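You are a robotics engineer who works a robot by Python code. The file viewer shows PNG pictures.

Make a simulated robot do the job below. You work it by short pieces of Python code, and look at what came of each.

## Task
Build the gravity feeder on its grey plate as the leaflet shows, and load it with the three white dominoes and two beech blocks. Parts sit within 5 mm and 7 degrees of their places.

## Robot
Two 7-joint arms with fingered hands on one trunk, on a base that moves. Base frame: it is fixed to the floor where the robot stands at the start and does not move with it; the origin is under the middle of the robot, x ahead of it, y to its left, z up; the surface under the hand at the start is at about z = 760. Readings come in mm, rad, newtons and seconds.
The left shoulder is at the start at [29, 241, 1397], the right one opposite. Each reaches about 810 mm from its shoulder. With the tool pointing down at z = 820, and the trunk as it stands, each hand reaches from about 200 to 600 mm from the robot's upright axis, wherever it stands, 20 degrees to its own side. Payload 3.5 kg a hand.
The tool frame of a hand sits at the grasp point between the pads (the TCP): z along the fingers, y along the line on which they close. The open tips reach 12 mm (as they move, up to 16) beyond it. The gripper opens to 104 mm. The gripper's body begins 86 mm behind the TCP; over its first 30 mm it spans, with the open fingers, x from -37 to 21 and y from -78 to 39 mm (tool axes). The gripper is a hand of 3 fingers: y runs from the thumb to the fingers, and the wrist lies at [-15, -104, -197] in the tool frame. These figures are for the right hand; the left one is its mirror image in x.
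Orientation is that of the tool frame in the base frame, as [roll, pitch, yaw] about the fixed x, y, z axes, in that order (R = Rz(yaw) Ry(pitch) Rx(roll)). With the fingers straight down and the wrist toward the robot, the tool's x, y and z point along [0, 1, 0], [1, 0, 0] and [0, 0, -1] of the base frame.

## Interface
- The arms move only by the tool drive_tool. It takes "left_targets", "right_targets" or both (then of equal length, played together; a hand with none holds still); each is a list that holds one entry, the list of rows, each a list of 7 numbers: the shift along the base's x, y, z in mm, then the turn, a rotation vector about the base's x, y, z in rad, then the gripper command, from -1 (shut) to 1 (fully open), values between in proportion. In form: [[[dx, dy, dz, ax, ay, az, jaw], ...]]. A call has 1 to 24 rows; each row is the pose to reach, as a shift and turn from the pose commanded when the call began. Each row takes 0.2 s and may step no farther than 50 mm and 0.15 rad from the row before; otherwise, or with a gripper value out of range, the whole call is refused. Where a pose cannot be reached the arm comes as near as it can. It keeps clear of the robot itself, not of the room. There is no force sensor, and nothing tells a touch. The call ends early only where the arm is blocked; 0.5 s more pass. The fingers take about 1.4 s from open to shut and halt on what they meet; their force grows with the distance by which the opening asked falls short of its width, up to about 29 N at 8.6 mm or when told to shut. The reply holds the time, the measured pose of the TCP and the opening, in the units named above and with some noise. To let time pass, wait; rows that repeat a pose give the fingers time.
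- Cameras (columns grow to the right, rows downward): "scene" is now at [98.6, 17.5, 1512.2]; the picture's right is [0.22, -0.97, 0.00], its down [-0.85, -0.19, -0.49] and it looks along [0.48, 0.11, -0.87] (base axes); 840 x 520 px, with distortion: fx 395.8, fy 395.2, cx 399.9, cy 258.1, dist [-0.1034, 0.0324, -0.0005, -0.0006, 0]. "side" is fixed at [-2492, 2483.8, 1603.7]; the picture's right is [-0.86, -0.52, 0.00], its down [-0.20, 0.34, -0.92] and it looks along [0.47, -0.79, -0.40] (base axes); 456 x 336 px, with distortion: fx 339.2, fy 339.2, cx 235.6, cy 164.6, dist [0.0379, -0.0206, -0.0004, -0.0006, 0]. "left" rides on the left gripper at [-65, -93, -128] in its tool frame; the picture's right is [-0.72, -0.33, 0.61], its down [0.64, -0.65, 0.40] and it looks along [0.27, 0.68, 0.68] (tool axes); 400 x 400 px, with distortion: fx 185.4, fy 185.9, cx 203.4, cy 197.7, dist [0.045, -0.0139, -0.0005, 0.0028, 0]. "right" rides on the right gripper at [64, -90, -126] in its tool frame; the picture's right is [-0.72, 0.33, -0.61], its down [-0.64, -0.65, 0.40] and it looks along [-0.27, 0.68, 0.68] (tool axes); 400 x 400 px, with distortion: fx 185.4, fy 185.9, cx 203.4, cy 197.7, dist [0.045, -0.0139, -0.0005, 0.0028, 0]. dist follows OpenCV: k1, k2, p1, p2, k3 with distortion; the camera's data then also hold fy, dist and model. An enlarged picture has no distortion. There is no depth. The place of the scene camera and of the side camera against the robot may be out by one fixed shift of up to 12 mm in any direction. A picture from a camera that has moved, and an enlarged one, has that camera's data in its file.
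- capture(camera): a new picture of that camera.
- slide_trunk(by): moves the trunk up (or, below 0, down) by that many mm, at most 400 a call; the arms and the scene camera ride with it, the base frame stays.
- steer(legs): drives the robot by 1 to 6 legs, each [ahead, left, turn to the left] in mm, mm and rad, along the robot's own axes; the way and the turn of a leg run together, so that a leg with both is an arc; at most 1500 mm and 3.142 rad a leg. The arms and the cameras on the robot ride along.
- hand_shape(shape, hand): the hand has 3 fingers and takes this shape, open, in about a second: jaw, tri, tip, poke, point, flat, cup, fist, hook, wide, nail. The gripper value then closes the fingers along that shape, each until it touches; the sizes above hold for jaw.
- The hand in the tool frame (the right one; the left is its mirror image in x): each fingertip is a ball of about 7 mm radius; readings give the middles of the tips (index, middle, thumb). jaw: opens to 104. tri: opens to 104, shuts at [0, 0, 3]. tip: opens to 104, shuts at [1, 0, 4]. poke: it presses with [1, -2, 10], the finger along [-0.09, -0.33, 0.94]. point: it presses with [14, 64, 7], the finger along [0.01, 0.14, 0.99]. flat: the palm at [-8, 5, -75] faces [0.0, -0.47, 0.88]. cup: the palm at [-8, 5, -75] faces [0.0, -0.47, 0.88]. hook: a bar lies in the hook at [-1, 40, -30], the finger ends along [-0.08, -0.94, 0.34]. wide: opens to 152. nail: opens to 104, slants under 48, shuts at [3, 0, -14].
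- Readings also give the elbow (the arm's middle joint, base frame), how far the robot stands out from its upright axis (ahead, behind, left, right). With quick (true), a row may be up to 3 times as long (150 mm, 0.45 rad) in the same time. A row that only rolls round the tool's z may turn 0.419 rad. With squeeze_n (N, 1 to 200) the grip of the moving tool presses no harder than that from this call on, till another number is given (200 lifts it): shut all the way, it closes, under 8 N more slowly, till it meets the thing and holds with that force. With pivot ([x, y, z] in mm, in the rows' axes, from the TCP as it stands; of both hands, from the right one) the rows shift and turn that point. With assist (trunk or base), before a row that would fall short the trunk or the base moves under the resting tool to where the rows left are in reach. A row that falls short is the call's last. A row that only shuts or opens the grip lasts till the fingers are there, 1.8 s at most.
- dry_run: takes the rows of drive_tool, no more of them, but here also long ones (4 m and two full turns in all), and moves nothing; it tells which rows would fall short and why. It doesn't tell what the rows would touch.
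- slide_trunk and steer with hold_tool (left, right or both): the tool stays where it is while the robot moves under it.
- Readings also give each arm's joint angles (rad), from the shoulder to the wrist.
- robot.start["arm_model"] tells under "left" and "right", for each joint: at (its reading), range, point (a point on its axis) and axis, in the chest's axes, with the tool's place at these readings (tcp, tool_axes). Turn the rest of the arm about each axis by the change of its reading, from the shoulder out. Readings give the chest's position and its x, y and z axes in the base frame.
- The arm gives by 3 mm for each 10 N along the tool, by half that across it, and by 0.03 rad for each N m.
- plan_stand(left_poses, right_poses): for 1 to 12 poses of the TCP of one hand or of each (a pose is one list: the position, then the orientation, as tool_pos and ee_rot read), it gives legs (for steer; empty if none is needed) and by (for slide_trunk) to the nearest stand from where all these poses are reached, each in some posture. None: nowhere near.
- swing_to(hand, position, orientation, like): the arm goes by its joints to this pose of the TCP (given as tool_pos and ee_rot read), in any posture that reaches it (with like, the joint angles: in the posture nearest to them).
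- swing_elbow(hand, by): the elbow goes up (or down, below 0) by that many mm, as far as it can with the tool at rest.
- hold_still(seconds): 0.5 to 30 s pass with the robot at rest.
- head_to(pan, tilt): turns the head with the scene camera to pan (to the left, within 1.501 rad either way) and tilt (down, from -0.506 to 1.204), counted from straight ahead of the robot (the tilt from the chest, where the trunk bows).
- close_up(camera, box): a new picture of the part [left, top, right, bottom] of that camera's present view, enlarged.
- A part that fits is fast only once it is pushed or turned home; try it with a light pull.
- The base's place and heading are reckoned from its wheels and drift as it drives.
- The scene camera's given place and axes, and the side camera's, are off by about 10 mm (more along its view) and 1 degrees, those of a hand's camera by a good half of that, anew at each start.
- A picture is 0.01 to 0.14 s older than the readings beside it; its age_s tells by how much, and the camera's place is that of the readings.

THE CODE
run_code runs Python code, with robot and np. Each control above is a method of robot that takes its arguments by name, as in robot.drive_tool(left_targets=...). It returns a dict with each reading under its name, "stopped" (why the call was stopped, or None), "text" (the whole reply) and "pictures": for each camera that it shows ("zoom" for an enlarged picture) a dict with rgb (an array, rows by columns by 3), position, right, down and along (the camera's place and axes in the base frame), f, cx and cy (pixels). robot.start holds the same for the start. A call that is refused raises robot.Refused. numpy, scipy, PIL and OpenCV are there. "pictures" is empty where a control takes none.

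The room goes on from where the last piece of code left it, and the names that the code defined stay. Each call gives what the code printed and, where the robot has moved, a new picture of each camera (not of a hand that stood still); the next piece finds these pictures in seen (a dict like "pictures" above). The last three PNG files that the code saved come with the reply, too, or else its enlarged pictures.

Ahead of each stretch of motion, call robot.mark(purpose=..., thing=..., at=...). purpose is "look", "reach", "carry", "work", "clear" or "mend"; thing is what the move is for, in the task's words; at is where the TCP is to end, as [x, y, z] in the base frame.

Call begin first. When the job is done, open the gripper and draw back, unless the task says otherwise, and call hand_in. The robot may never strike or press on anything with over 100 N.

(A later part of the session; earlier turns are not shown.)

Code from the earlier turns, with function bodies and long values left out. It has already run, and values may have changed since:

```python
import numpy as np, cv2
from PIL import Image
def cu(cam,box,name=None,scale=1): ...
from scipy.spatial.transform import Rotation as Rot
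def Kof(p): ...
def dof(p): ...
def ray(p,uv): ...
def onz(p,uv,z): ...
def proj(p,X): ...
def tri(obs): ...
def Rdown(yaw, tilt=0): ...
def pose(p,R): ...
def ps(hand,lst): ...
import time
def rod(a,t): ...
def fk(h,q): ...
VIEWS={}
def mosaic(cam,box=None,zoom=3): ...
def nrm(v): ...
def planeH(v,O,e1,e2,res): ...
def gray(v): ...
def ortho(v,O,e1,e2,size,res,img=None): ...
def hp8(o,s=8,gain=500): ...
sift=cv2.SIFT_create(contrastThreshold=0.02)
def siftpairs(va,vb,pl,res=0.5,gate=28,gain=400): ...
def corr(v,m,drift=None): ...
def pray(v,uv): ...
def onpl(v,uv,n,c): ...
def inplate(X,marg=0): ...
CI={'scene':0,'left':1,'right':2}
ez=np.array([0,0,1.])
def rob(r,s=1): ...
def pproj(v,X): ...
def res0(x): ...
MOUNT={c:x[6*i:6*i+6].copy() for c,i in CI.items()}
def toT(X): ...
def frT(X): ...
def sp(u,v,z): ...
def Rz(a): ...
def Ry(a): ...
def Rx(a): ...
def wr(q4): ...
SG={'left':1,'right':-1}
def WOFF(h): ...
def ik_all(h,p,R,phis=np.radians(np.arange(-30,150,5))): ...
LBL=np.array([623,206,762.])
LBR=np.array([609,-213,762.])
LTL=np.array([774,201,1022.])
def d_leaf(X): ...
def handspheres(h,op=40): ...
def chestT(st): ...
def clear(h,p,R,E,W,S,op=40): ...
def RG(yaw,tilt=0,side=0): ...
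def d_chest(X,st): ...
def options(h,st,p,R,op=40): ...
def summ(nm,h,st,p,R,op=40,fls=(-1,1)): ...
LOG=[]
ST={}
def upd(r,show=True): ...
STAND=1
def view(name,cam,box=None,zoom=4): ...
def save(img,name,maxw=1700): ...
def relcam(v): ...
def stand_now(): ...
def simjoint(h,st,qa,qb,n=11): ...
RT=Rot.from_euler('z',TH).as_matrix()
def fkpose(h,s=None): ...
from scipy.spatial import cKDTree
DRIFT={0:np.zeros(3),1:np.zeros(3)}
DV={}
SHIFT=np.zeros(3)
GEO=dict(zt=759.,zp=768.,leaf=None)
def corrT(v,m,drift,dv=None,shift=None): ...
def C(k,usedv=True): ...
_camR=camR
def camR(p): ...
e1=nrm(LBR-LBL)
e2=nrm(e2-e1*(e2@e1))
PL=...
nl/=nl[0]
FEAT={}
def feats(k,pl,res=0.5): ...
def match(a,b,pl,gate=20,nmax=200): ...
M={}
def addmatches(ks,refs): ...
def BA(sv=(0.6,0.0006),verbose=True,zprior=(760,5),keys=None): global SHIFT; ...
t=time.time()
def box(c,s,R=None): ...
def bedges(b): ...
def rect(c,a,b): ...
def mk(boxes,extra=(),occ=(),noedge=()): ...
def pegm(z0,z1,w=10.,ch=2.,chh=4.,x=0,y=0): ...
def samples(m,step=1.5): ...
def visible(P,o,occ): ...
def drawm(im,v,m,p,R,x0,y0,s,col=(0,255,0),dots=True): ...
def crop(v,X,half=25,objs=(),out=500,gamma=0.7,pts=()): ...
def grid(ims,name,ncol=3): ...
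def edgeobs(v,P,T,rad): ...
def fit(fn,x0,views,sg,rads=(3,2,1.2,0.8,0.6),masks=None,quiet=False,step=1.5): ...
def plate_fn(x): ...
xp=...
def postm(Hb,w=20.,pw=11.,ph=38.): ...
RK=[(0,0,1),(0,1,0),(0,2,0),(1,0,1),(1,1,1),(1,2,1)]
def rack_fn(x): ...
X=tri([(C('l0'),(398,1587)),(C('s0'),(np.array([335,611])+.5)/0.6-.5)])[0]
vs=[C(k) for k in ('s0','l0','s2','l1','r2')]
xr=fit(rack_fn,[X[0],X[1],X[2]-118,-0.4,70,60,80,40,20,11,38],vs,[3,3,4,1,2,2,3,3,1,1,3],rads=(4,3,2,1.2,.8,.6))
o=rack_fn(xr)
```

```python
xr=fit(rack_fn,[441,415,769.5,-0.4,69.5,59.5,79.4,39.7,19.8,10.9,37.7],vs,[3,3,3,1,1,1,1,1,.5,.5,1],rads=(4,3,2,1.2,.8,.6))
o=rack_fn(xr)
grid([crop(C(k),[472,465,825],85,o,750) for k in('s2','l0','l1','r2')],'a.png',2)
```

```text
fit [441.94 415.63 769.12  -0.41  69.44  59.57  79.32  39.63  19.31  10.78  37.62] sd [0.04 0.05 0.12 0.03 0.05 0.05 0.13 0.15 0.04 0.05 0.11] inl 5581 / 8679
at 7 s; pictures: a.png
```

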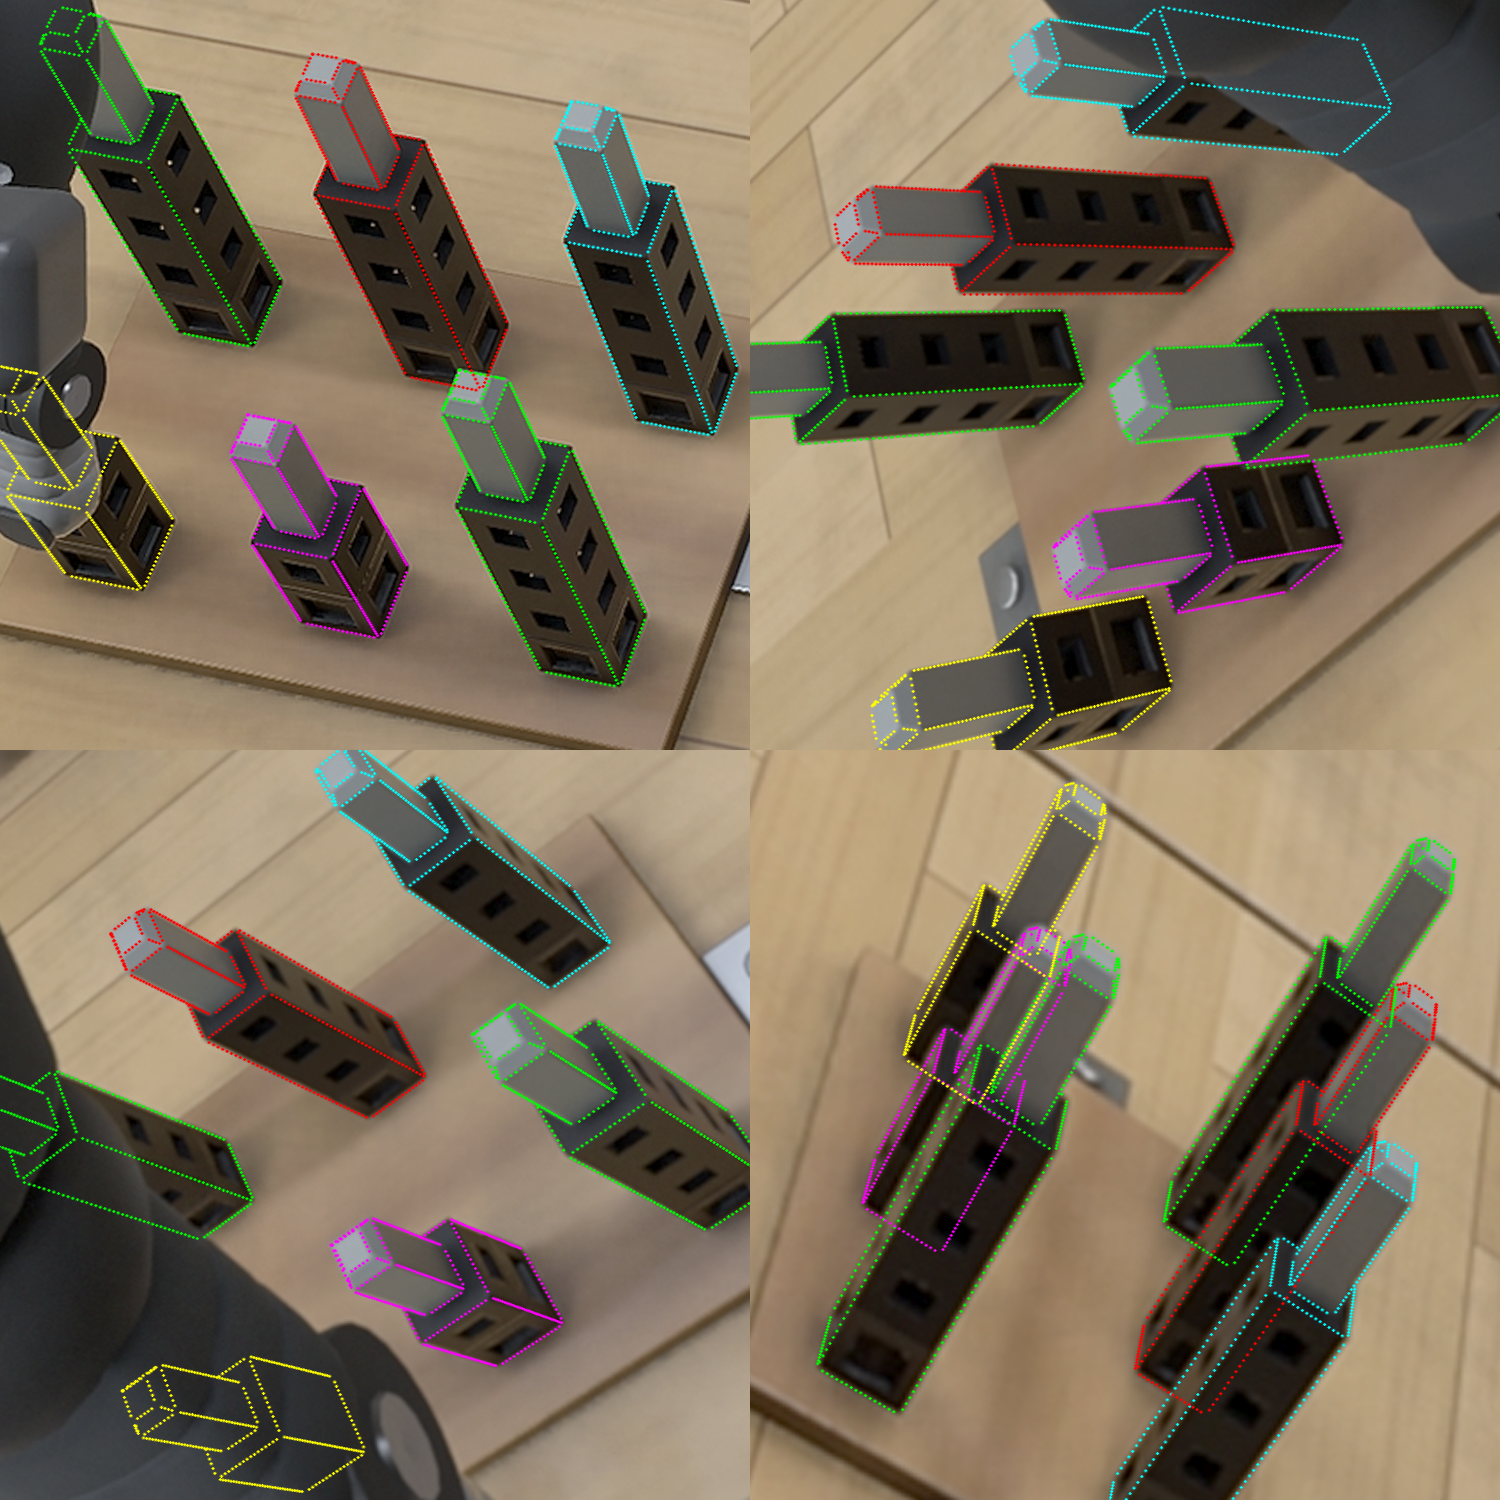

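```python
import inspect
HREF=(C('s2')['position'][2]-GEO['zt'])/0.9921
def BA(sv=(0.6,0.0007),verbose=True,keys=None,extra=None):
    global SHIFT
    ks=[k for k in (keys or VIEWS) if any(k in m[:2] for m in M)]; sts=sorted(s for s in DRIFT if s!=1)
    MM={m:v for m,v in M.items() if m[0] in ks and m[1] in ks}
    x0=np.r_[np.concatenate([MOUNT[c] for c in CI]),SHIFT,GEO['zt'],GEO['leaf'],np.concatenate([DRIFT[s] for s in sts]),np.concatenate([DV.get(k,np.zeros(6)) for k in ks])]
    o1=25; o2=o1+3*len(sts)
    sg=np.r_[[7,7,11],[.012]*3,[4,4,9],[.008]*3,[4,4,9],[.008]*3,[6]*3,6,.1,.1,100,np.tile([15,15,.03],len(sts)),np.tile([sv[0]]*3+[sv[1]]*3,len(ks))]
    mu=np.zeros_like(x0); mu[21]=760; mu[22:25]=GEO['leaf']
    def cam(x,k):
        v=VIEWS[k]; dr=np.zeros(3) if v['stand']==1 else x[o1+3*sts.index(v['stand']):][:3]
        return corrT(v,x[6*CI[v['cam']]:][:6],dr,x[o2+6*ks.index(k):][:6],x[18:21])
    def resm(x,V,m):
        a,b,pl=m; ua,ub=MM[m]
        X=onpl(V[a],ua,nrm([1,x[22],x[23]]),x[24]) if pl=='leaf' else onpl(V[a],ua,ez,x[21])
        return (pproj(V[b],X)-ub).ravel()
    def ex(x):
        r=[(cam(x,'s2')['position'][2]-x[21]-HREF)/0.4]
        return np.r_[r,extra(x) if extra else []]
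    x=x0.copy()
    for it in range(8):
        V={k:cam(x,k) for k in ks}; r={m:resm(x,V,m) for m in MM}; e=ex(x)
        off=np.cumsum([0]+[len(r[m]) for m in MM])
        if it%3==0:
          J=np.zeros((off[-1],len(x))); Je=np.zeros((len(e),len(x)))
          for j in range(len(x)):
            xx=x.copy(); xx[j]+=sg[j]*1e-3; Je[:,j]=(ex(xx)-e)/1e-3
            ch=[ks[(j-o2)//6]] if j>=o2 else ks
            V2=dict(V); V2.update({k:cam(xx,k) for k in ch})
            for i,m in enumerate(MM):
                if m[0] in ch or m[1] in ch: J[off[i]:off[i+1],j]=(resm(xx,V2,m)-r[m])/1e-3
        rr=np.concatenate(list(r.values())); s_=[8,4,2,1,.6,.6,.6,.6][it]; w=1/(1+(rr/s_)**2)/1.5**2
        Hs=J.T@(J*w[:,None])+Je.T@Je+np.eye(len(x)); g=J.T@(rr*w)+Je.T@e+(x-mu)/sg; x=x-np.linalg.solve(Hs,g)*sg
    sd=np.sqrt(np.diag(np.linalg.inv(Hs)))*sg
    for c,i in CI.items(): MOUNT[c]=x[6*i:6*i+6].copy()
    SHIFT=x[18:21].copy(); GEO['zt']=x[21]; GEO['leaf']=x[22:25].copy()
    for i,s in enumerate(sts): DRIFT[s]=x[o1+3*i:][:3].copy()
    for i,k in enumerate(ks): DV[k]=x[o2+6*i:][:6].copy()
    u=np.array([1,1,1,57.3,57.3,57.3])
    if verbose:
        for c,i in CI.items(): print(c,MOUNT[c]*u,'+-',sd[6*i:6*i+6]*u)
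        print('shift',SHIFT,'zt',x[21],sd[21],'leaf',x[22:25],'med',np.median(abs(rr)),{s:DRIFT[s]*[1,1,57.3] for s in sts})
        for k in ks[-(verbose if verbose>1 else 99):]: print(k,DV[k]*u)
BA()
NOM={'left':(np.array([-65.1,-91.1,-128.1]),Rot.from_rotvec(np.radians([-38.88,-47.9,-134.45])).as_matrix()),'right':(np.array([65.1,-91.1,-128.1]),Rot.from_rotvec(np.radians([-38.88,47.9,134.45])).as_matrix())}
def b2w(p,R):
    d=DRIFT[STAND]; Z=Rot.from_euler('z',d[2]).as_matrix(); c=np.array([420,140,0.]); return Z@(RT.T@p-c)+c+np.r_[d[:2],0],Z@RT.T@R
def w2b(p,R):
    d=DRIFT[STAND]; Z=Rot.from_euler('z',d[2]).as_matrix(); c=np.array([420,140,0.]); return RT@(Z.T@(np.array(p,float)-c-np.r_[d[:2],0])+c),RT@Z.T@R
def tcp_base(h,pic=None):
    pic=pic or robot.capture(camera=h)['pictures'][h]; R=_camR(pic)@NOM[h][1].T; return np.array(pic['position'])-R@NOM[h][0],R
def tcp_view(k,usedv=True):
    v=C(k,usedv); h=v['cam']; m=MOUNT[h]; Rn=v['R']@Rot.from_rotvec(m[3:]).as_matrix().T; pn=v['position']-Rn@m[:3]; R=Rn@NOM[h][1].T; return pn-R@NOM[h][0],R
CMD={}; JAW={'left':1.,'right':1.}
def sync(h): CMD[h]=tcp_base(h)
def cmd(h): return b2w(*CMD[h])
def jw(op): return float(np.clip(op/52-1,-1,1))
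from scipy.spatial.transform import Slerp
def plan(h,wps,v=40,w=0.13,blend=25,n=None,acc=3,vend=None):
    """wps: (p,R or None,jaw or None) in table frame -> list of (p,R,jaw)"""
    p,R=cmd(h); K=[(p,R,JAW[h])]
    for wp in wps:
        wp=list(wp)+[None]*(3-len(wp)); K.append((np.array(wp[0],float) if wp[0] is not None else K[-1][0],wp[1] if wp[1] is not None else K[-1][1],wp[2] if wp[2] is not None else K[-1][2]))
    vs=v if np.ndim(v) else [v]*len(wps)
    cost=[max(np.linalg.norm(b[0]-a[0])/vv,Rot.from_matrix(b[1]@a[1].T).magnitude()/w,1e-3) for a,b,vv in zip(K,K[1:],vs)]
    s=np.r_[0,np.cumsum(cost)]; sl=Slerp(s,Rot.from_matrix([k[1] for k in K])); P=np.array([k[0] for k in K]); Jw=np.array([k[2] for k in K])
    lin=lambda t:np.array([np.interp(t,s,P[:,i]) for i in range(3)])
    def pos(t):
        for i in range(1,len(K)-1):
            la,lb=np.linalg.norm(P[i]-P[i-1]),np.linalg.norm(P[i+1]-P[i]); bl=blend[i-1] if np.ndim(blend) else blend
            if min(la,lb)<1e-6 or bl<=0: continue
            ta,tb=cost[i-1]*min(bl/la,.5),cost[i]*min(bl/lb,.5)
            if s[i]-ta<t<s[i]+tb:
                u=(t-(s[i]-ta))/ta/2 if t<s[i] else .5+(t-s[i])/tb/2; return (1-u)**2*lin(s[i]-ta)+2*u*(1-u)*P[i]+u*u*lin(s[i]+tb)
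        return lin(t)
    prof=lambda N:np.minimum(1,np.minimum(np.arange(1,N+1),np.arange(N,0,-1))/acc)
    N=1
    while prof(N).sum()<s[-1]-1e-6: N+=1
    if n: N=max(N,n)
    t=np.minimum(np.cumsum(prof(N))/prof(N).sum()*s[-1],s[-1])
    return [(pos(a),sl(a).as_matrix(),float(np.interp(a,s,Jw))) for a in t]
def rows_of(h,tr):
    p0,R0=CMD[h]; out=[]
    for p,R,j in tr:
        pb,Rb=w2b(p,R); out.append([float(a) for a in np.r_[pb-p0,Rot.from_matrix(Rb@R0.T).as_rotvec(),j]])
    return out
def brief():
    for h in ('left','right'):
        p,R=b2w(np.array(ST[h+'_tool_pos']),Rot.from_euler('xyz',ST[h+'_ee_rot']).as_matrix()); c=cmd(h)
        print(h,'cmd',c[0],'err',p-c[0],np.degrees(Rot.from_matrix(R@c[1].T).as_rotvec()),'w',ST[h+'_gripper_width'],'tips',ST[h+'_fingertips'],'q',np.array(ST[h+'_joint angles']),'elb',b2w(np.array(ST[h+'_elbow']),np.eye(3))[0].round())
    print('t',ST['time_s'],'chest',b2w(np.array(ST['chest position']),np.eye(3))[0],'stopped',ST['stopped'])
def run(trs,show=True,**kw):
    n=max(len(t) for t in trs.values()); trs={h:t+[t[-1]]*(n-len(t)) for h,t in trs.items()}
    nc=int(np.ceil(n/24)); sz=int(np.ceil(n/nc))
    for i in range(0,n,sz):
        r=upd(robot.drive_tool(**{h+'_targets':[rows_of(h,t[i:i+sz])] for h,t in trs.items()},**kw),False)
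        for h,t in trs.items(): e=t[i:i+sz][-1]; CMD[h]=w2b(e[0],e[1]); JAW[h]=e[2]
        if r['stopped']: print('STOPPED',r['text']); break
    if show: brief()
    return r
def go(h,wps,show=True,squeeze=None,**kw): return run({h:plan(h,wps,**kw)},show,**({'squeeze_n':squeeze} if squeeze else {}))
def dry(h,tr):
    k=max(1,int(np.ceil(len(tr)/24))); t=tr[::-1][::k][::-1]; print(robot.dry_run(**{h+'_targets':[rows_of(h,t)]})['text'])
sync('left');sync('right'); print(cmd('left'),cmd('right'))
xp=fit(plate_fn,np.r_[xp[:2],xp[2]-3,xp[3],160,200,289.3,219.5,10.9,17.8,2,3.8],[C(k) for k in VIEWS],[3,3,3,1,1,1,1,1,.5,1,1,1.5],rads=(4,3,2,1.2,.8,.6))
xr=fit(rack_fn,[xr[0]+1,xr[1]+2,xr[2]-3,-0.4,70,60,80,40,19.5,10.9,38],[C(k) for k in ('s0','l0','s2','l1','r2')],[3,3,3,1,1,1,1,1,.5,.5,1],rads=(4,3,2,1.2,.8,.6))
tgt=rack_fn(xr)[5][1]; print(tgt)
robot.mark(purpose='reach',thing='long post',at=w2b(tgt+[0,-2.5,63.5],np.eye(3))[0].tolist())
go('left',[(tgt+[0,-2.5,150],RG(-0.4),jw(46))])
```

```text
scene [ 6.04 -2.81  8.53 -0.22 -0.12  0.56] +- [4.22 4.28 5.56 0.03 0.12 0.21]
left [-5.    4.86  7.51  0.21  0.58 -0.87] +- [2.25 1.41 2.88 0.15 0.1  0.17]
right [ -0.77   2.78 -16.48   0.42   0.74  -0.24] +- [2.05 1.66 2.27 0.15 0.1  0.16]
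shift [ 3.51 -1.4  -1.22] zt 759.5265417522215 3.03675408539627 leaf [ -0.04  -0.58 150.09] med 0.19331865757132505 {0: array([ 1.5 ,  0.17, -0.14])}
s0 [-0.15 -0.04  0.03  0.   -0.    0.01]
l0 [-0.39 -0.15 -0.61  0.   -0.01  0.  ]
r0 [ 0.54  0.19 -0.2  -0.01 -0.02 -0.02]
s1 [ 0.03  0.1  -0.01 -0.01  0.   -0.01]
l1 [ 0.35  0.36  0.62 -0.01  0.01 -0.  ]
r1 [-0.49 -0.27  0.17  0.04 -0.05  0.04]
s2 [ 0.16 -0.07 -0.03  0.    0.   -0.  ]
r2 [-0.06 -0.11  0.05 -0.08 -0.   -0.02]
(array([ 389.23,  408.33, 1041.84]), array([[ 0.01,  1.  , -0.  ],
       [ 1.  , -0.01,  0.  ],
       [ 0.  , -0.  , -1.  ]])) (array([ 449.65, -128.79, 1109.15]), array([[-0.91,  0.42,  0.  ],
       [ 0.42,  0.91,  0.  ],
       [-0.  ,  0.  , -1.  ]]))
fit [423.57 149.3  768.65  -0.35 160.04 199.99 289.3  219.52  10.92  17.83   2.05   3.73] sd [0.04 0.04 0.13 0.02 0.09 0.08 0.14 0.12 0.06 0.2  0.07 0.23] inl 2365 / 4370
fit [440.14 419.1  767.66  -0.38  69.99  60.04  79.95  39.94  19.46  10.87  37.89] sd [0.04 0.05 0.12 0.03 0.05 0.05 0.13 0.15 0.04 0.05 0.11] inl 5589 / 8679
[510.92 538.72 767.66]
left cmd [510.92 536.22 917.66] err [2.56 0.69 0.94] [ 0.06 -0.03  0.1 ] w 53.2 tips [[-5.8, 32.6, 4.6], [10.7, 31.2, 3.7], [0.2, -34.7, 4.1]] q [ 0.29  0.6  -0.2   1.28  0.64 -0.84 -0.01] elb [ 132.  535. 1162.]
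right cmd [ 449.65 -128.79 1109.15] err [ 0.22 -1.63  0.15] [-0.12  0.01 -0.03] w 103.7 tips [[6.4, 58.0, 2.8], [-11.6, 58.8, 3.9], [0.4, -58.9, 2.2]] q [ 0.48  0.55 -0.1   1.78  1.15 -1.69 -0.74] elb [ 174. -269. 1178.]
t 8.8 chest [  19.23  128.9  1396.9 ] stopped None
at 9 s; pictures: scene, left, side
```

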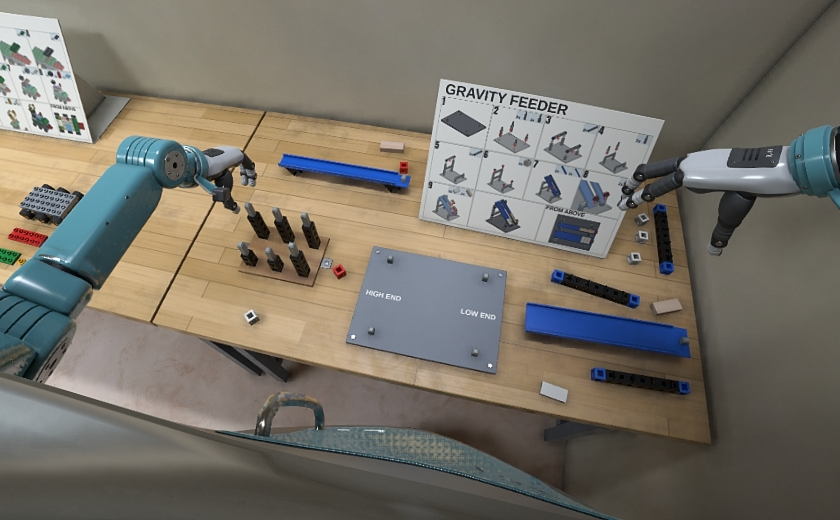

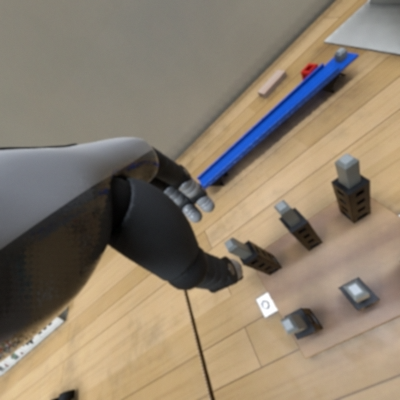

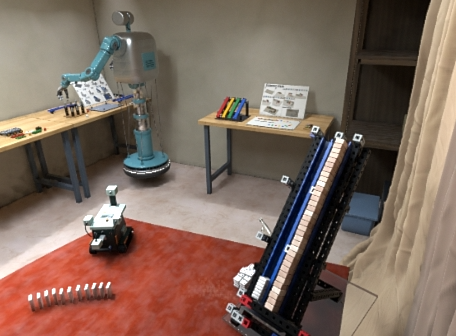

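```python
view('l2','left',[130,0,400,400],4)
r=upd(robot.slide_trunk(by=-210,hold_tool='left'),False)
r=upd(robot.head_to(pan=0.0,tilt=1.0))
print(cmd('left')[0],b2w(*tcp_base('left'))[0],b2w(*tcp_base('right'))[0])
```

```text
time_s: 13.9
left_tool_pos: [440.8, 597.7, 918.1]
left_ee_rot: [3.141, -0.001, 1.693]
left_gripper_width: 45.5
left_shape: jaw
left_fingertips: [[-6.2, 30.6, 4.0], [11.2, 30.5, 4.0], [-0.7, -30.9, 4.0]]
left_joint angles: [0.379, 0.878, 0.021, 1.916, 0.81, -1.408, 0.253]
left_elbow: [77.3, 616.5, 1004.4]
right_tool_pos: [463.9, -71.0, 900.1]
right_ee_rot: [-3.141, 0.001, 2.835]
right_gripper_width: 103.7
right_shape: jaw
right_fingertips: [[6.4, 58.0, 2.8], [-11.6, 58.8, 3.9], [0.4, -58.9, 2.2]]
right_joint angles: [0.503, 0.826, -0.234, 1.957, 1.346, -1.463, -0.599]
right_elbow: [217.7, -303.7, 1001.3]
trunk travel left (down, up): [-282.0, 472.0]
robot x, y, heading: [-6.2, 130.1, 0.12]
stands out: [566.0, 240.0, 546.0, 534.0]
chest position: [43.2, 134.9, 1187.3]
chest axes: [[0.9824, 0.121, -0.1423], [-0.1222, 0.9925, 0.0], [0.1412, 0.0174, 0.9898]]
head pan, tilt: [0.002, 1.002]
[510.92 536.22 917.66] [510.92 538.09 916.99] [ 450.38 -129.17  899.65]
at 14 s; pictures: scene, right, left, side, 218_zoom.png, 219_zoom.png, 220_zoom.png
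```

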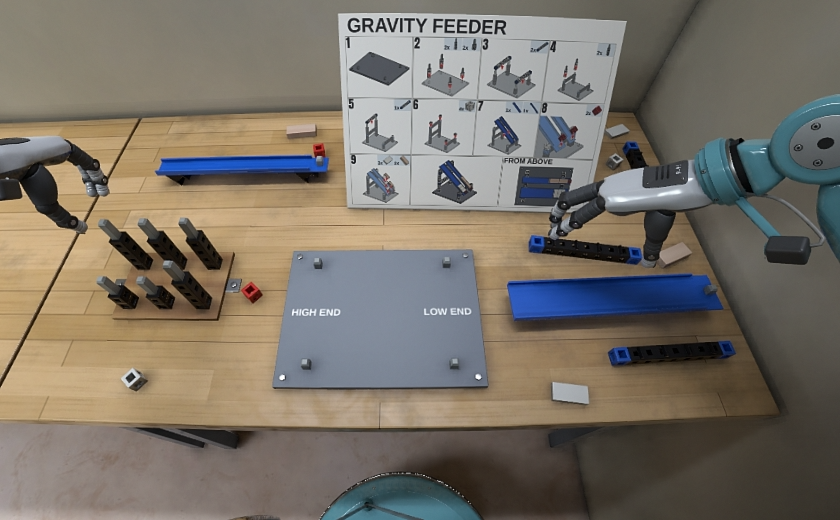

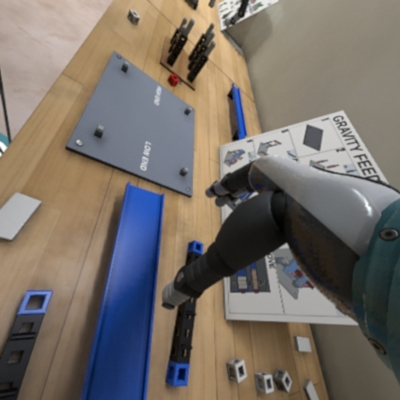

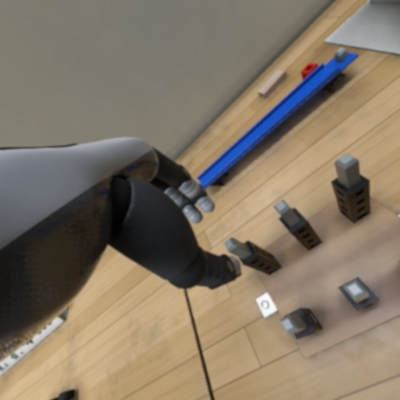

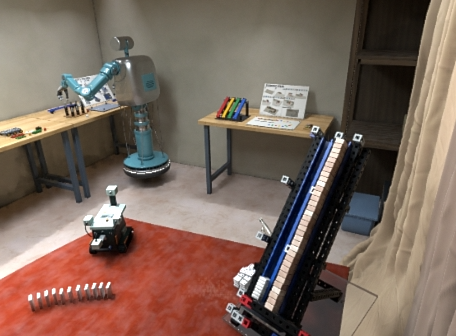

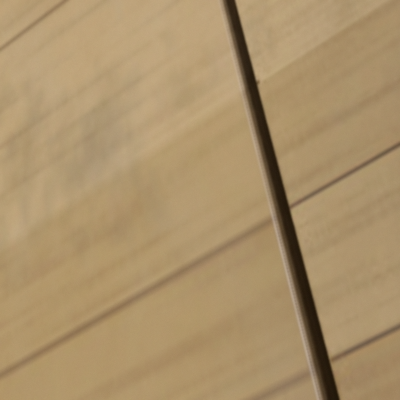

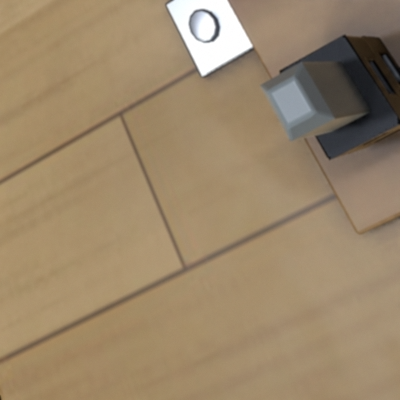

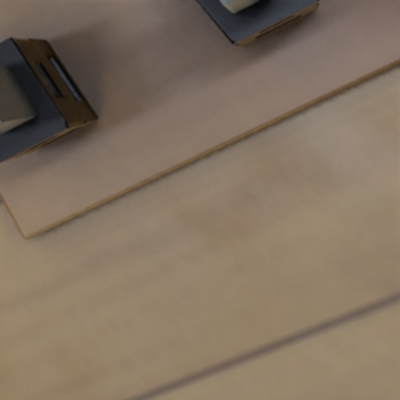

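```python
def phi_of(h,q):
    p,R,P,A=fk(h,np.array(q)); S,E,W=P[1],P[3],P[5]; u=nrm(W-S); dn=nrm(-ez+u*u[2]); e=nrm(E-S-u*((E-S)@u))
    return np.degrees(np.arctan2(np.cross(dn,e)@u,dn@e))*SG[h]
for L in LOG: print(L['time_s'],[round(phi_of(h,L[h+'_joint angles']),1) for h in('left','right')],L['stands out'])
sync('left');sync('right')
view('s3','scene',[60,10,790,430],4); view('r3','right',[0,0,330,400],4); view('l3','left',[130,0,400,400],4)
addmatches(['l2','s3','r3','l3'],['s2','l0','r1','r2','l1','s3']); BA()
Image.fromarray(np.zeros((8,8,3),np.uint8)).save('z.png')
```

```text
0.0 [np.float64(40.2), np.float64(70.0)] [568.0, 240.0, 482.0, 362.0]
1.6 [np.float64(40.2), np.float64(70.0)] [568.0, 240.0, 483.0, 361.0]
6.7 [np.float64(40.2), np.float64(31.3)] [492.0, 240.0, 482.0, 465.0]
8.8 [np.float64(44.5), np.float64(31.3)] [567.0, 240.0, 484.0, 465.0]
12.7 [np.float64(45.1), np.float64(48.0)] [566.0, 240.0, 546.0, 534.0]
13.9 [np.float64(45.1), np.float64(47.9)] [566.0, 240.0, 546.0, 534.0]
scene [ 2.37 -2.29 10.86 -0.21 -0.15  0.5 ] +- [2.84 3.44 4.83 0.02 0.08 0.13]
left [-4.72  4.82  7.28  0.2   0.57 -0.95] +- [2.01 1.34 2.41 0.09 0.06 0.1 ]
right [ -1.04   3.12 -16.16   0.47   0.71  -0.28] +- [1.89 1.46 2.13 0.09 0.06 0.1 ]
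shift [ 3.9  -5.44  0.53] zt 758.9135348139794 2.961632394706829 leaf [ -0.04  -0.58 150.73] med 0.2040171208547008 {0: array([ 1.33,  0.23, -0.14])}
s0 [-0.37 -0.11  0.07  0.   -0.    0.  ]
l0 [-0.33 -0.06 -1.2   0.04  0.    0.01]
r0 [ 0.7   0.16 -0.21 -0.03 -0.03 -0.02]
s1 [-0.08  0.11 -0.   -0.01  0.   -0.01]
l1 [ 0.03  0.54 -0.01  0.02  0.03  0.  ]
r1 [-0.71 -0.23  0.14  0.03 -0.06  0.04]
s2 [ 0.06 -0.06 -0.03 -0.    0.   -0.  ]
r2 [ 0.07 -0.12  0.14 -0.09 -0.01 -0.03]
l2 [ 0.13 -0.14  0.62 -0.04 -0.02 -0.01]
s3 [ 0.42  0.   -0.03  0.01 -0.    0.  ]
r3 [-0.07  0.05 -0.06  0.01  0.04  0.  ]
l3 [ 0.15 -0.15  0.58 -0.03 -0.02 -0.  ]
at 14 s; pictures: z.png
```

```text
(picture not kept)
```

```python
def tipsW(h,k):
    p,R=tcp_view(k); return p+np.array(VIEWS[k]['st'][h+'_fingertips'])@R.T
def croptips(v,X,half,tips,out=500):
    im=crop(v,X,half,out=out); uv=pproj(v,X)[0]; dep=(X-v['position'])@v['along']; r=half*v['f']/dep; s=out/(2*r); x0,y0=uv-r
    for t in tips:
        d=nrm(t-v['position']); a=nrm(np.cross(d,ez)); b=np.cross(d,a); an=np.linspace(0,2*np.pi,40)[:,None]
        u=(pproj(v,t+7*(a*np.cos(an)+b*np.sin(an)))-[x0,y0]+.5)*s-.5
        for q in u: cv2.circle(im,(int(q[0]),int(q[1])),1,(0,255,0),-1)
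    return im
tl=tipsW('left','l3'); tr_=tipsW('right','r3')
grid([croptips(C('l3'),tl[:2].mean(0),22,tl),croptips(C('l3'),tl[2],22,tl),croptips(C('s3'),tl.mean(0),50,tl),croptips(C('r3'),tr_[:2].mean(0),22,tr_),croptips(C('r3'),tr_[2],22,tr_),croptips(C('s3'),tr_[:2].mean(0),25,tr_),croptips(C('s3'),tr_[2],25,tr_),croptips(C('s2'),tipsW('right','r2')[:2].mean(0),25,tipsW('right','r2')),croptips(C('s2'),tipsW('right','r2')[2],25,tipsW('right','r2'))],'a.png')
```

```text
at 14 s; pictures: a.png
```

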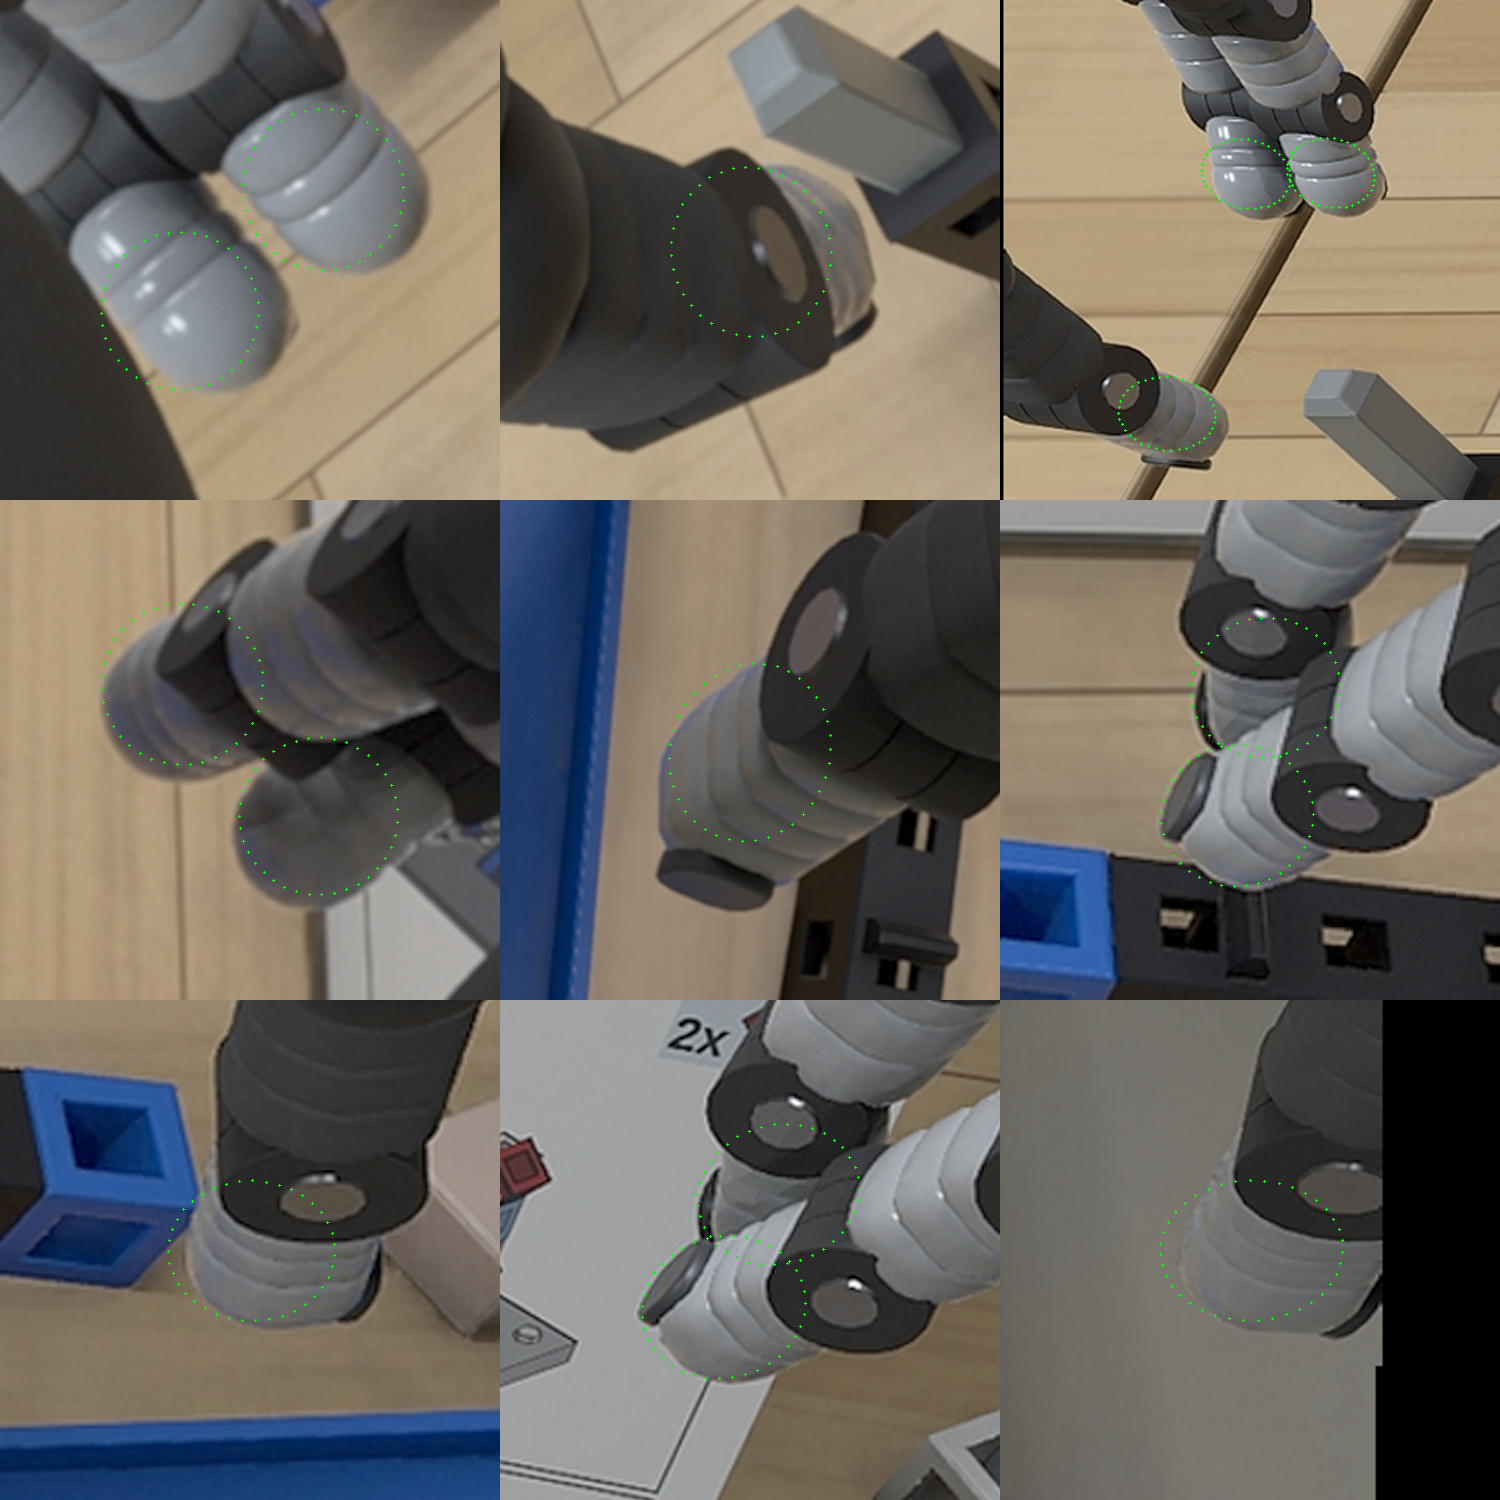

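```python
def uncrop(v,X,half,q,out=500):
    uv=pproj(v,X)[0]; dep=(X-v['position'])@v['along']; r=half*v['f']/dep; s=out/(2*r); return (np.array(q,float)+.5)/s-.5+uv-r
tr2=tipsW('right','r2')
TIPOBS=[('l3','l3',0,uncrop(C('l3'),tl[:2].mean(0),22,(351,195))),('l3','l3',1,uncrop(C('l3'),tl[:2].mean(0),22,(212,312))),
 ('s3','l3',0,uncrop(C('s3'),tl.mean(0),50,(341,182))),('s3','l3',1,uncrop(C('s3'),tl.mean(0),50,(254,183))),('s3','l3',2,uncrop(C('s3'),tl.mean(0),50,(180,418))),
 ('r3','r3',0,uncrop(C('r3'),tr_[:2].mean(0),22,(183,201))),('r3','r3',1,uncrop(C('r3'),tr_[:2].mean(0),22,(314,329))),('r3','r3',2,uncrop(C('r3'),tr_[2],22,(241,265))),
 ('s3','r3',1,uncrop(C('s3'),tr_[:2].mean(0),25,(245,317))),('s3','r3',2,uncrop(C('s3'),tr_[2],25,(268,257))),
 ('s2','r2',1,uncrop(C('s2'),tr2[:2].mean(0),25,(233,312))),('s2','r2',2,uncrop(C('s2'),tr2[2],25,(268,260)))]
def tipextra(x):
    ks=[k for k in VIEWS if any(k in m[:2] for m in M)]; sts=sorted(s for s in DRIFT if s!=1); o2=25+3*len(sts); out=[]
    def cam(k,m=None):
        v=VIEWS[k]; return corrT(v,x[6*CI[v['cam']]:][:6] if m is None else m,np.zeros(3),x[o2+6*ks.index(k):][:6],x[18:21])
    for kv,kh,i,uv in TIPOBS:
        h=VIEWS[kh]['cam']; vh=cam(kh); m=x[6*CI[h]:][:6]; Rn=vh['R']@Rot.from_rotvec(m[3:]).as_matrix().T; R=Rn@NOM[h][1].T; p=vh['position']-Rn@m[:3]-R@NOM[h][0]
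        X=p+R@np.array(VIEWS[kh]['st'][h+'_fingertips'][i]); v=cam(kv); out+=list((pproj(v,X)[0]-uv)/v['f']*((X-v['position'])@v['along'])/0.9)
    tipextra.last=np.array(out)*0.9
    return out
BA(extra=tipextra); print(tipextra.last.reshape(-1,2))
def refit():
    global xp,xr
    xp=fit(plate_fn,np.r_[xp[:2],GEO['zt']+9,xp[3],160,200,289.3,219.5,10.9,17.8,2,3.8],[C(k) for k in ('s0','l0','r0','l1','r1','s2','r2','s3','r3')],[3,3,3,1,1,1,1,1,.5,1,1,1.5],rads=(4,3,2,1.2,.8,.6))
    xr=fit(rack_fn,[xp[0]+16.6,xp[1]+269.8,GEO['zt']+8,-0.4,70,60,80,40,19.5,10.9,38],[C(k) for k in ('s0','l0','s2','l1','r2','s3','l3')],[3,3,3,1,1,1,1,1,.5,.5,1],rads=(4,3,2,1.2,.8,.6))
refit()
print(tcp_view('l3'),tcp_view('l3',False)[0],cmd('left')[0],rack_fn(xr)[5][1])
Image.fromarray(np.zeros((8,8,3),np.uint8)).save('z.png')
```

```text
scene [ 2.36 -3.38  9.34 -0.22 -0.17  0.46] +- [2.8  3.26 4.51 0.02 0.04 0.07]
left [-6.74  3.43  5.54  0.17  0.56 -0.97] +- [0.39 0.34 0.63 0.05 0.04 0.05]
right [  2.07   1.71 -17.44   0.49   0.71  -0.31] +- [0.34 0.4  0.41 0.05 0.04 0.05]
shift [ 4.67 -5.65  1.82] zt 762.1123553857988 0.48549191380303536 leaf [ -0.04  -0.58 149.89] med 0.20442349077157473 {0: array([ 1.49,  0.64, -0.13])}
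s0 [-0.48 -0.37  0.06 -0.   -0.   -0.  ]
l0 [-0.06 -0.53 -1.02  0.04 -0.   -0.  ]
r0 [ 0.54  0.9  -0.41 -0.02 -0.02 -0.01]
s1 [-0.09  0.17 -0.01 -0.01  0.   -0.  ]
l1 [0.35 0.4  0.17 0.02 0.02 0.  ]
r1 [-0.94  0.77 -0.05  0.04 -0.04  0.05]
s2 [ 0.09 -0.02 -0.01  0.    0.01  0.  ]
r2 [-0.3  -0.61 -0.11 -0.1  -0.01 -0.01]
l2 [ 0.35 -0.2   0.82 -0.04 -0.02 -0.01]
s3 [ 0.51  0.15 -0.03  0.01 -0.    0.  ]
r3 [-0.37 -0.45 -0.25 -0.    0.06  0.01]
l3 [ 0.4  -0.21  0.8  -0.04 -0.02 -0.  ]
[[-0.43  0.77]
 [-0.76  1.06]
 [ 0.11  0.49]
 [ 0.56  0.48]
 [-0.24  1.22]
 [-3.27  0.09]
 [-2.86  0.36]
 [-2.11 -0.41]
 [ 1.79 -9.98]
 [-2.45  2.38]
 [ 3.51 -8.51]
 [-3.33  2.15]]
fit [424.18 149.29 771.2   -0.24 160.02 200.01 289.36 219.54  10.88  17.93   2.     3.75] sd [0.04 0.04 0.1  0.01 0.07 0.08 0.13 0.11 0.05 0.17 0.06 0.19] inl 2763 / 4863
fit [440.27 419.17 770.2   -0.24  70.03  59.99  79.93  40.02  19.5   10.88  37.9 ] sd [0.03 0.03 0.1  0.02 0.04 0.03 0.11 0.13 0.03 0.04 0.09] inl 7951 / 12125
(array([511.37, 537.8 , 917.79]), array([[ 0.01,  1.  ,  0.  ],
       [ 1.  , -0.01,  0.  ],
       [ 0.  ,  0.  , -1.  ]])) [510.92 538.09 916.99] [510.92 538.09 916.99] [510.8  538.86 770.2 ]
at 14 s; pictures: z.png
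```

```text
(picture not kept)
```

```python
TIPOBS[8]=('s3','r3',0,TIPOBS[8][3]); TIPOBS[10]=('s2','r2',0,TIPOBS[10][3])
BA(extra=tipextra); print(tipextra.last.reshape(-1,2).T); refit()
print(tcp_view('l3')[0],tcp_view('l3',False)[0],cmd('left')[0],rack_fn(xr)[5][1])
```

```text
scene [ 1.73 -3.42 10.1  -0.21 -0.1   0.58] +- [2.8  3.26 4.51 0.02 0.04 0.07]
left [-6.88  4.74  7.79  0.26  0.61 -0.88] +- [0.39 0.34 0.63 0.05 0.04 0.05]
right [ -0.79   1.46 -16.1    0.41   0.75  -0.22] +- [0.34 0.4  0.41 0.05 0.04 0.05]
shift [ 3.94 -4.4   0.24] zt 759.7429306236984 0.48489200412206357 leaf [ -0.04  -0.58 150.61] med 0.20403366433328074 {0: array([ 0.69,  0.49, -0.14])}
s0 [-0.13 -0.25  0.08  0.   -0.    0.  ]
l0 [-0.29 -0.28 -1.31  0.04  0.    0.  ]
r0 [ 0.42  0.54 -0.09 -0.03 -0.03 -0.02]
s1 [-0.12  0.15  0.02 -0.01  0.   -0.01]
l1 [-0.09  0.48 -0.11  0.02  0.03  0.  ]
r1 [-1.21  0.26  0.28  0.03 -0.06  0.04]
s2 [ 0.01 -0.02 -0.02  0.    0.   -0.  ]
r2 [ 0.37 -0.18  0.25 -0.09 -0.02 -0.03]
l2 [ 0.24 -0.36  0.49 -0.04 -0.02 -0.01]
s3 [ 0.28  0.07 -0.08  0.   -0.    0.  ]
r3 [ 0.25 -0.01  0.03  0.01  0.04  0.  ]
l3 [ 0.27 -0.39  0.45 -0.04 -0.02 -0.  ]
[[-0.34 -0.81 -0.3   0.06 -0.64 -0.49 -0.    0.57  0.22 -0.87 -0.03 -0.91]
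 [-0.18  0.26 -0.21 -0.18  0.71 -0.03  0.27  0.28  0.28 -0.42  0.21 -0.51]]
fit [424.01 150.57 768.83  -0.38 160.07 200.06 289.44 219.61  10.88  17.93   2.     3.75] sd [0.04 0.04 0.1  0.01 0.07 0.08 0.13 0.11 0.05 0.16 0.06 0.19] inl 2755 / 4863
fit [440.75 420.49 767.84  -0.38  70.04  60.01  79.95  40.03  19.51  10.89  37.91] sd [0.03 0.03 0.1  0.02 0.04 0.03 0.11 0.13 0.03 0.04 0.09] inl 7949 / 12125
[511.24 537.61 917.43] [510.92 538.09 916.99] [510.92 538.09 916.99] [511.58 540.04 767.84]
at 14 s; pictures: none, as the robot has not moved
```

```python
CMD['left']=w2b(*tcp_view('l3')); CMD['right']=w2b(*tcp_view('r3'))
YAW=-0.38
RACK=[o[1] for o in rack_fn(xr)]
PEG={n:np.array(xp[:3])+Rz(YAW)@[sx*80,sy*100,0] for n,sx,sy in [('FL',1,1),('NL',-1,1),('FR',1,-1),('NR',-1,-1)]}
print(PEG)
def grip(h,j=-1,squeeze=None,show=True):
    p,R=cmd(h); return run({h:[(p,R,j)]},show,**({'squeeze_n':squeeze} if squeeze else {}))
g=RACK[5]+Rz(YAW)@[0,-2.5,64]
go('left',[(g,RG(YAW),jw(40))],v=25,show=False)
grip('left')
view('l4','left',[150,140,350,340],4)
v=C('l4'); save(crop(v,g+[0,0,-10],55,[(postm(80,19.5,10.9),RACK[5],Rz(YAW))],900),'a.png')
```

```text
{'FL': array([504.67, 250.04, 768.83]), 'NL': array([344.67, 251.1 , 768.83]), 'FR': array([503.34,  50.04, 768.83]), 'NR': array([343.35,  51.1 , 768.83])}
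left cmd [511.57 537.54 831.84] err [1.61 0.11 0.06] [ 0.06 -0.03  0.08] w 14.8 tips [[-6.1, 11.7, 3.8], [10.6, 12.9, 3.9], [-0.4, -18.5, 3.3]] q [ 0.26  0.79 -0.02  1.8   0.7  -1.19  0.19] elb [133. 585. 979.]
right cmd [ 450.53 -129.16  899.61] err [ 0.59 -0.21  0.29] [-0.02  0.16  0.01] w 103.7 tips [[6.4, 58.0, 2.8], [-11.6, 58.8, 3.9], [0.4, -58.9, 2.2]] q [ 0.5   0.83 -0.23  1.96  1.35 -1.46 -0.6 ] elb [ 177. -329. 1001.]
t 17.0 chest [  60.1  128.4 1187.3] stopped None
at 17 s; pictures: scene, left, side, a.png
```

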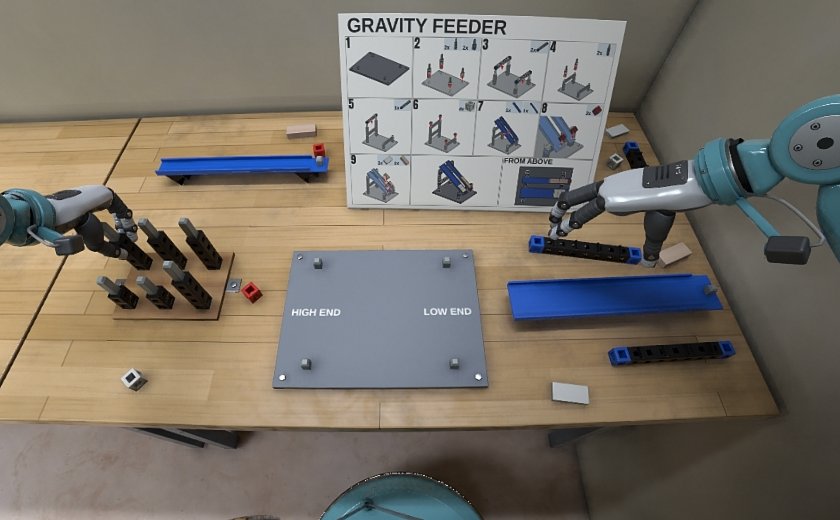

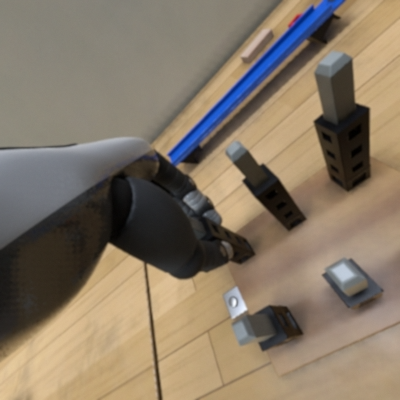

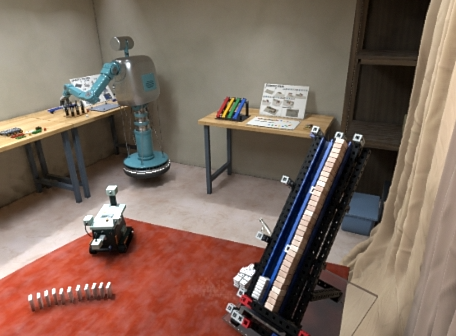

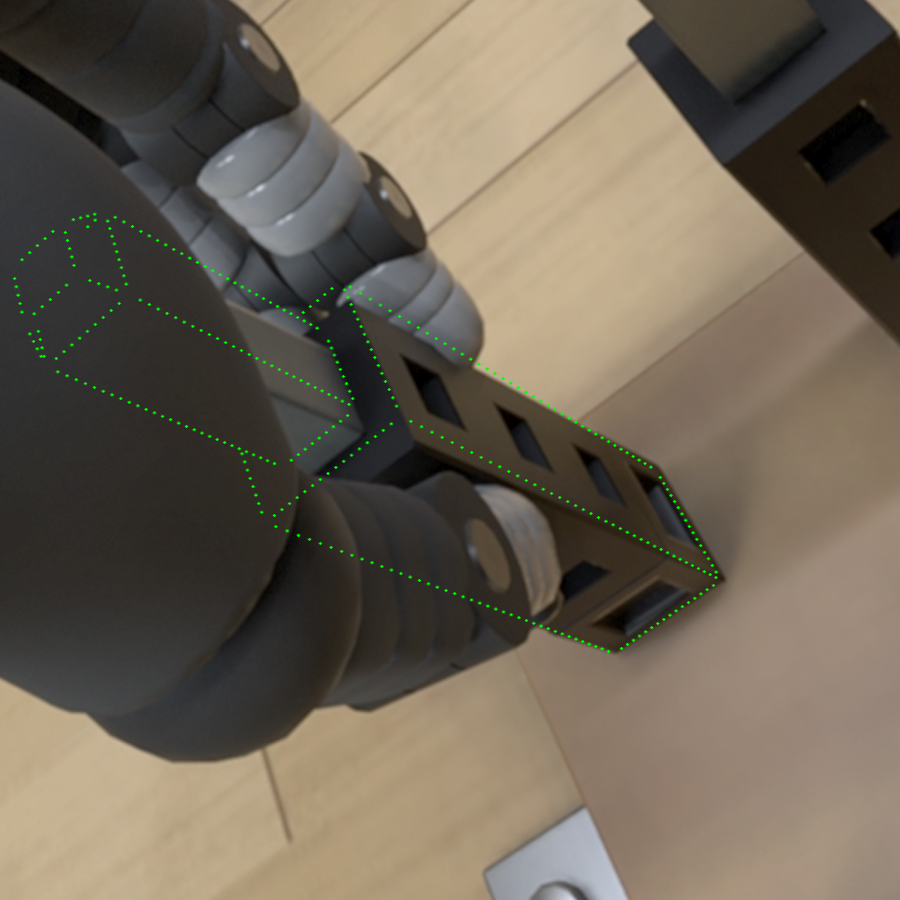

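```python
poly=np.array([(-400,-300),(0,50),(135,160),(243,297),(305,462),(400,482),(440,464),(503,472),(557,500),(573,580),(570,625),(530,657),(370,722),(200,780),(0,680),(-400,600)],float)
uvp=np.array([uncrop(v,g+[0,0,-10],55,q,900) for q in poly]); pT,RTl=tcp_view('l4',False)
nn=nrm(pT+RTl@[0,-18,-10]-v['position']); THUMB=(onpl(v,uvp,nn,nn@(pT+RTl@[0,-18,-10]))-pT)@RTl
from matplotlib.path import Path
def withmask(k,usedv=True,dy=0):
    v=C(k,usedv); h=v['cam']
    if h!='scene':
        p,R=tcp_view(k,usedv); ty=VIEWS[k]['st'][h+'_fingertips'][2][1]+18.5
        P=THUMB*[SG[h],1,1]+[0,ty*0.8,0]; v['mask']=Path(pproj(v,P@R.T+p))
    return v
def mfun(v,P):
    return ~v['mask'].contains_points(pproj(v,P)) if 'mask' in v else np.ones(len(P),bool)
def rv(a): return Rot.from_rotvec(np.radians(a)).as_matrix()
def rvd(R): return np.degrees(Rot.from_matrix(R).as_rotvec())
def fitpose(m,p0,R0,views,sg=(2,2,1,2,2,2),piv=(0,0,0),rads=(3,2,1.2,.8,.6),quiet=False):
    piv=np.array(piv,float); c=np.array(p0)+R0@piv
    def fn(x): R=rv(x[3:])@R0; return m,c+x[:3]-R@piv,R
    x=fit(fn,np.zeros(6),views,sg,rads=rads,masks=mfun,quiet=quiet); return fn(x)[1:]
PL_=postm(80,19.5,10.9); PS_=postm(40,19.5,10.9)
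view('s4','scene',[60,170,240,300],5)
pp,RR=fitpose(PL_,RACK[5],Rz(YAW)@Ry(-2),[withmask('l4'),C('s4')],sg=(1,1,.3,2,2,2))
print(pp-RACK[5],rvd(RR@Rz(-YAW)))
grid([crop(C(k),g+[0,0,-10],55,[(PL_,pp,RR)],700) for k in ('l4','s4')],'a.png',2)
```

```text
Traceback (most recent call last):
  File "code37", line 5, in <module>
    from matplotlib.path import Path
ModuleNotFoundError: No module named 'matplotlib'
at 17 s; pictures: none, as the robot has not moved
```

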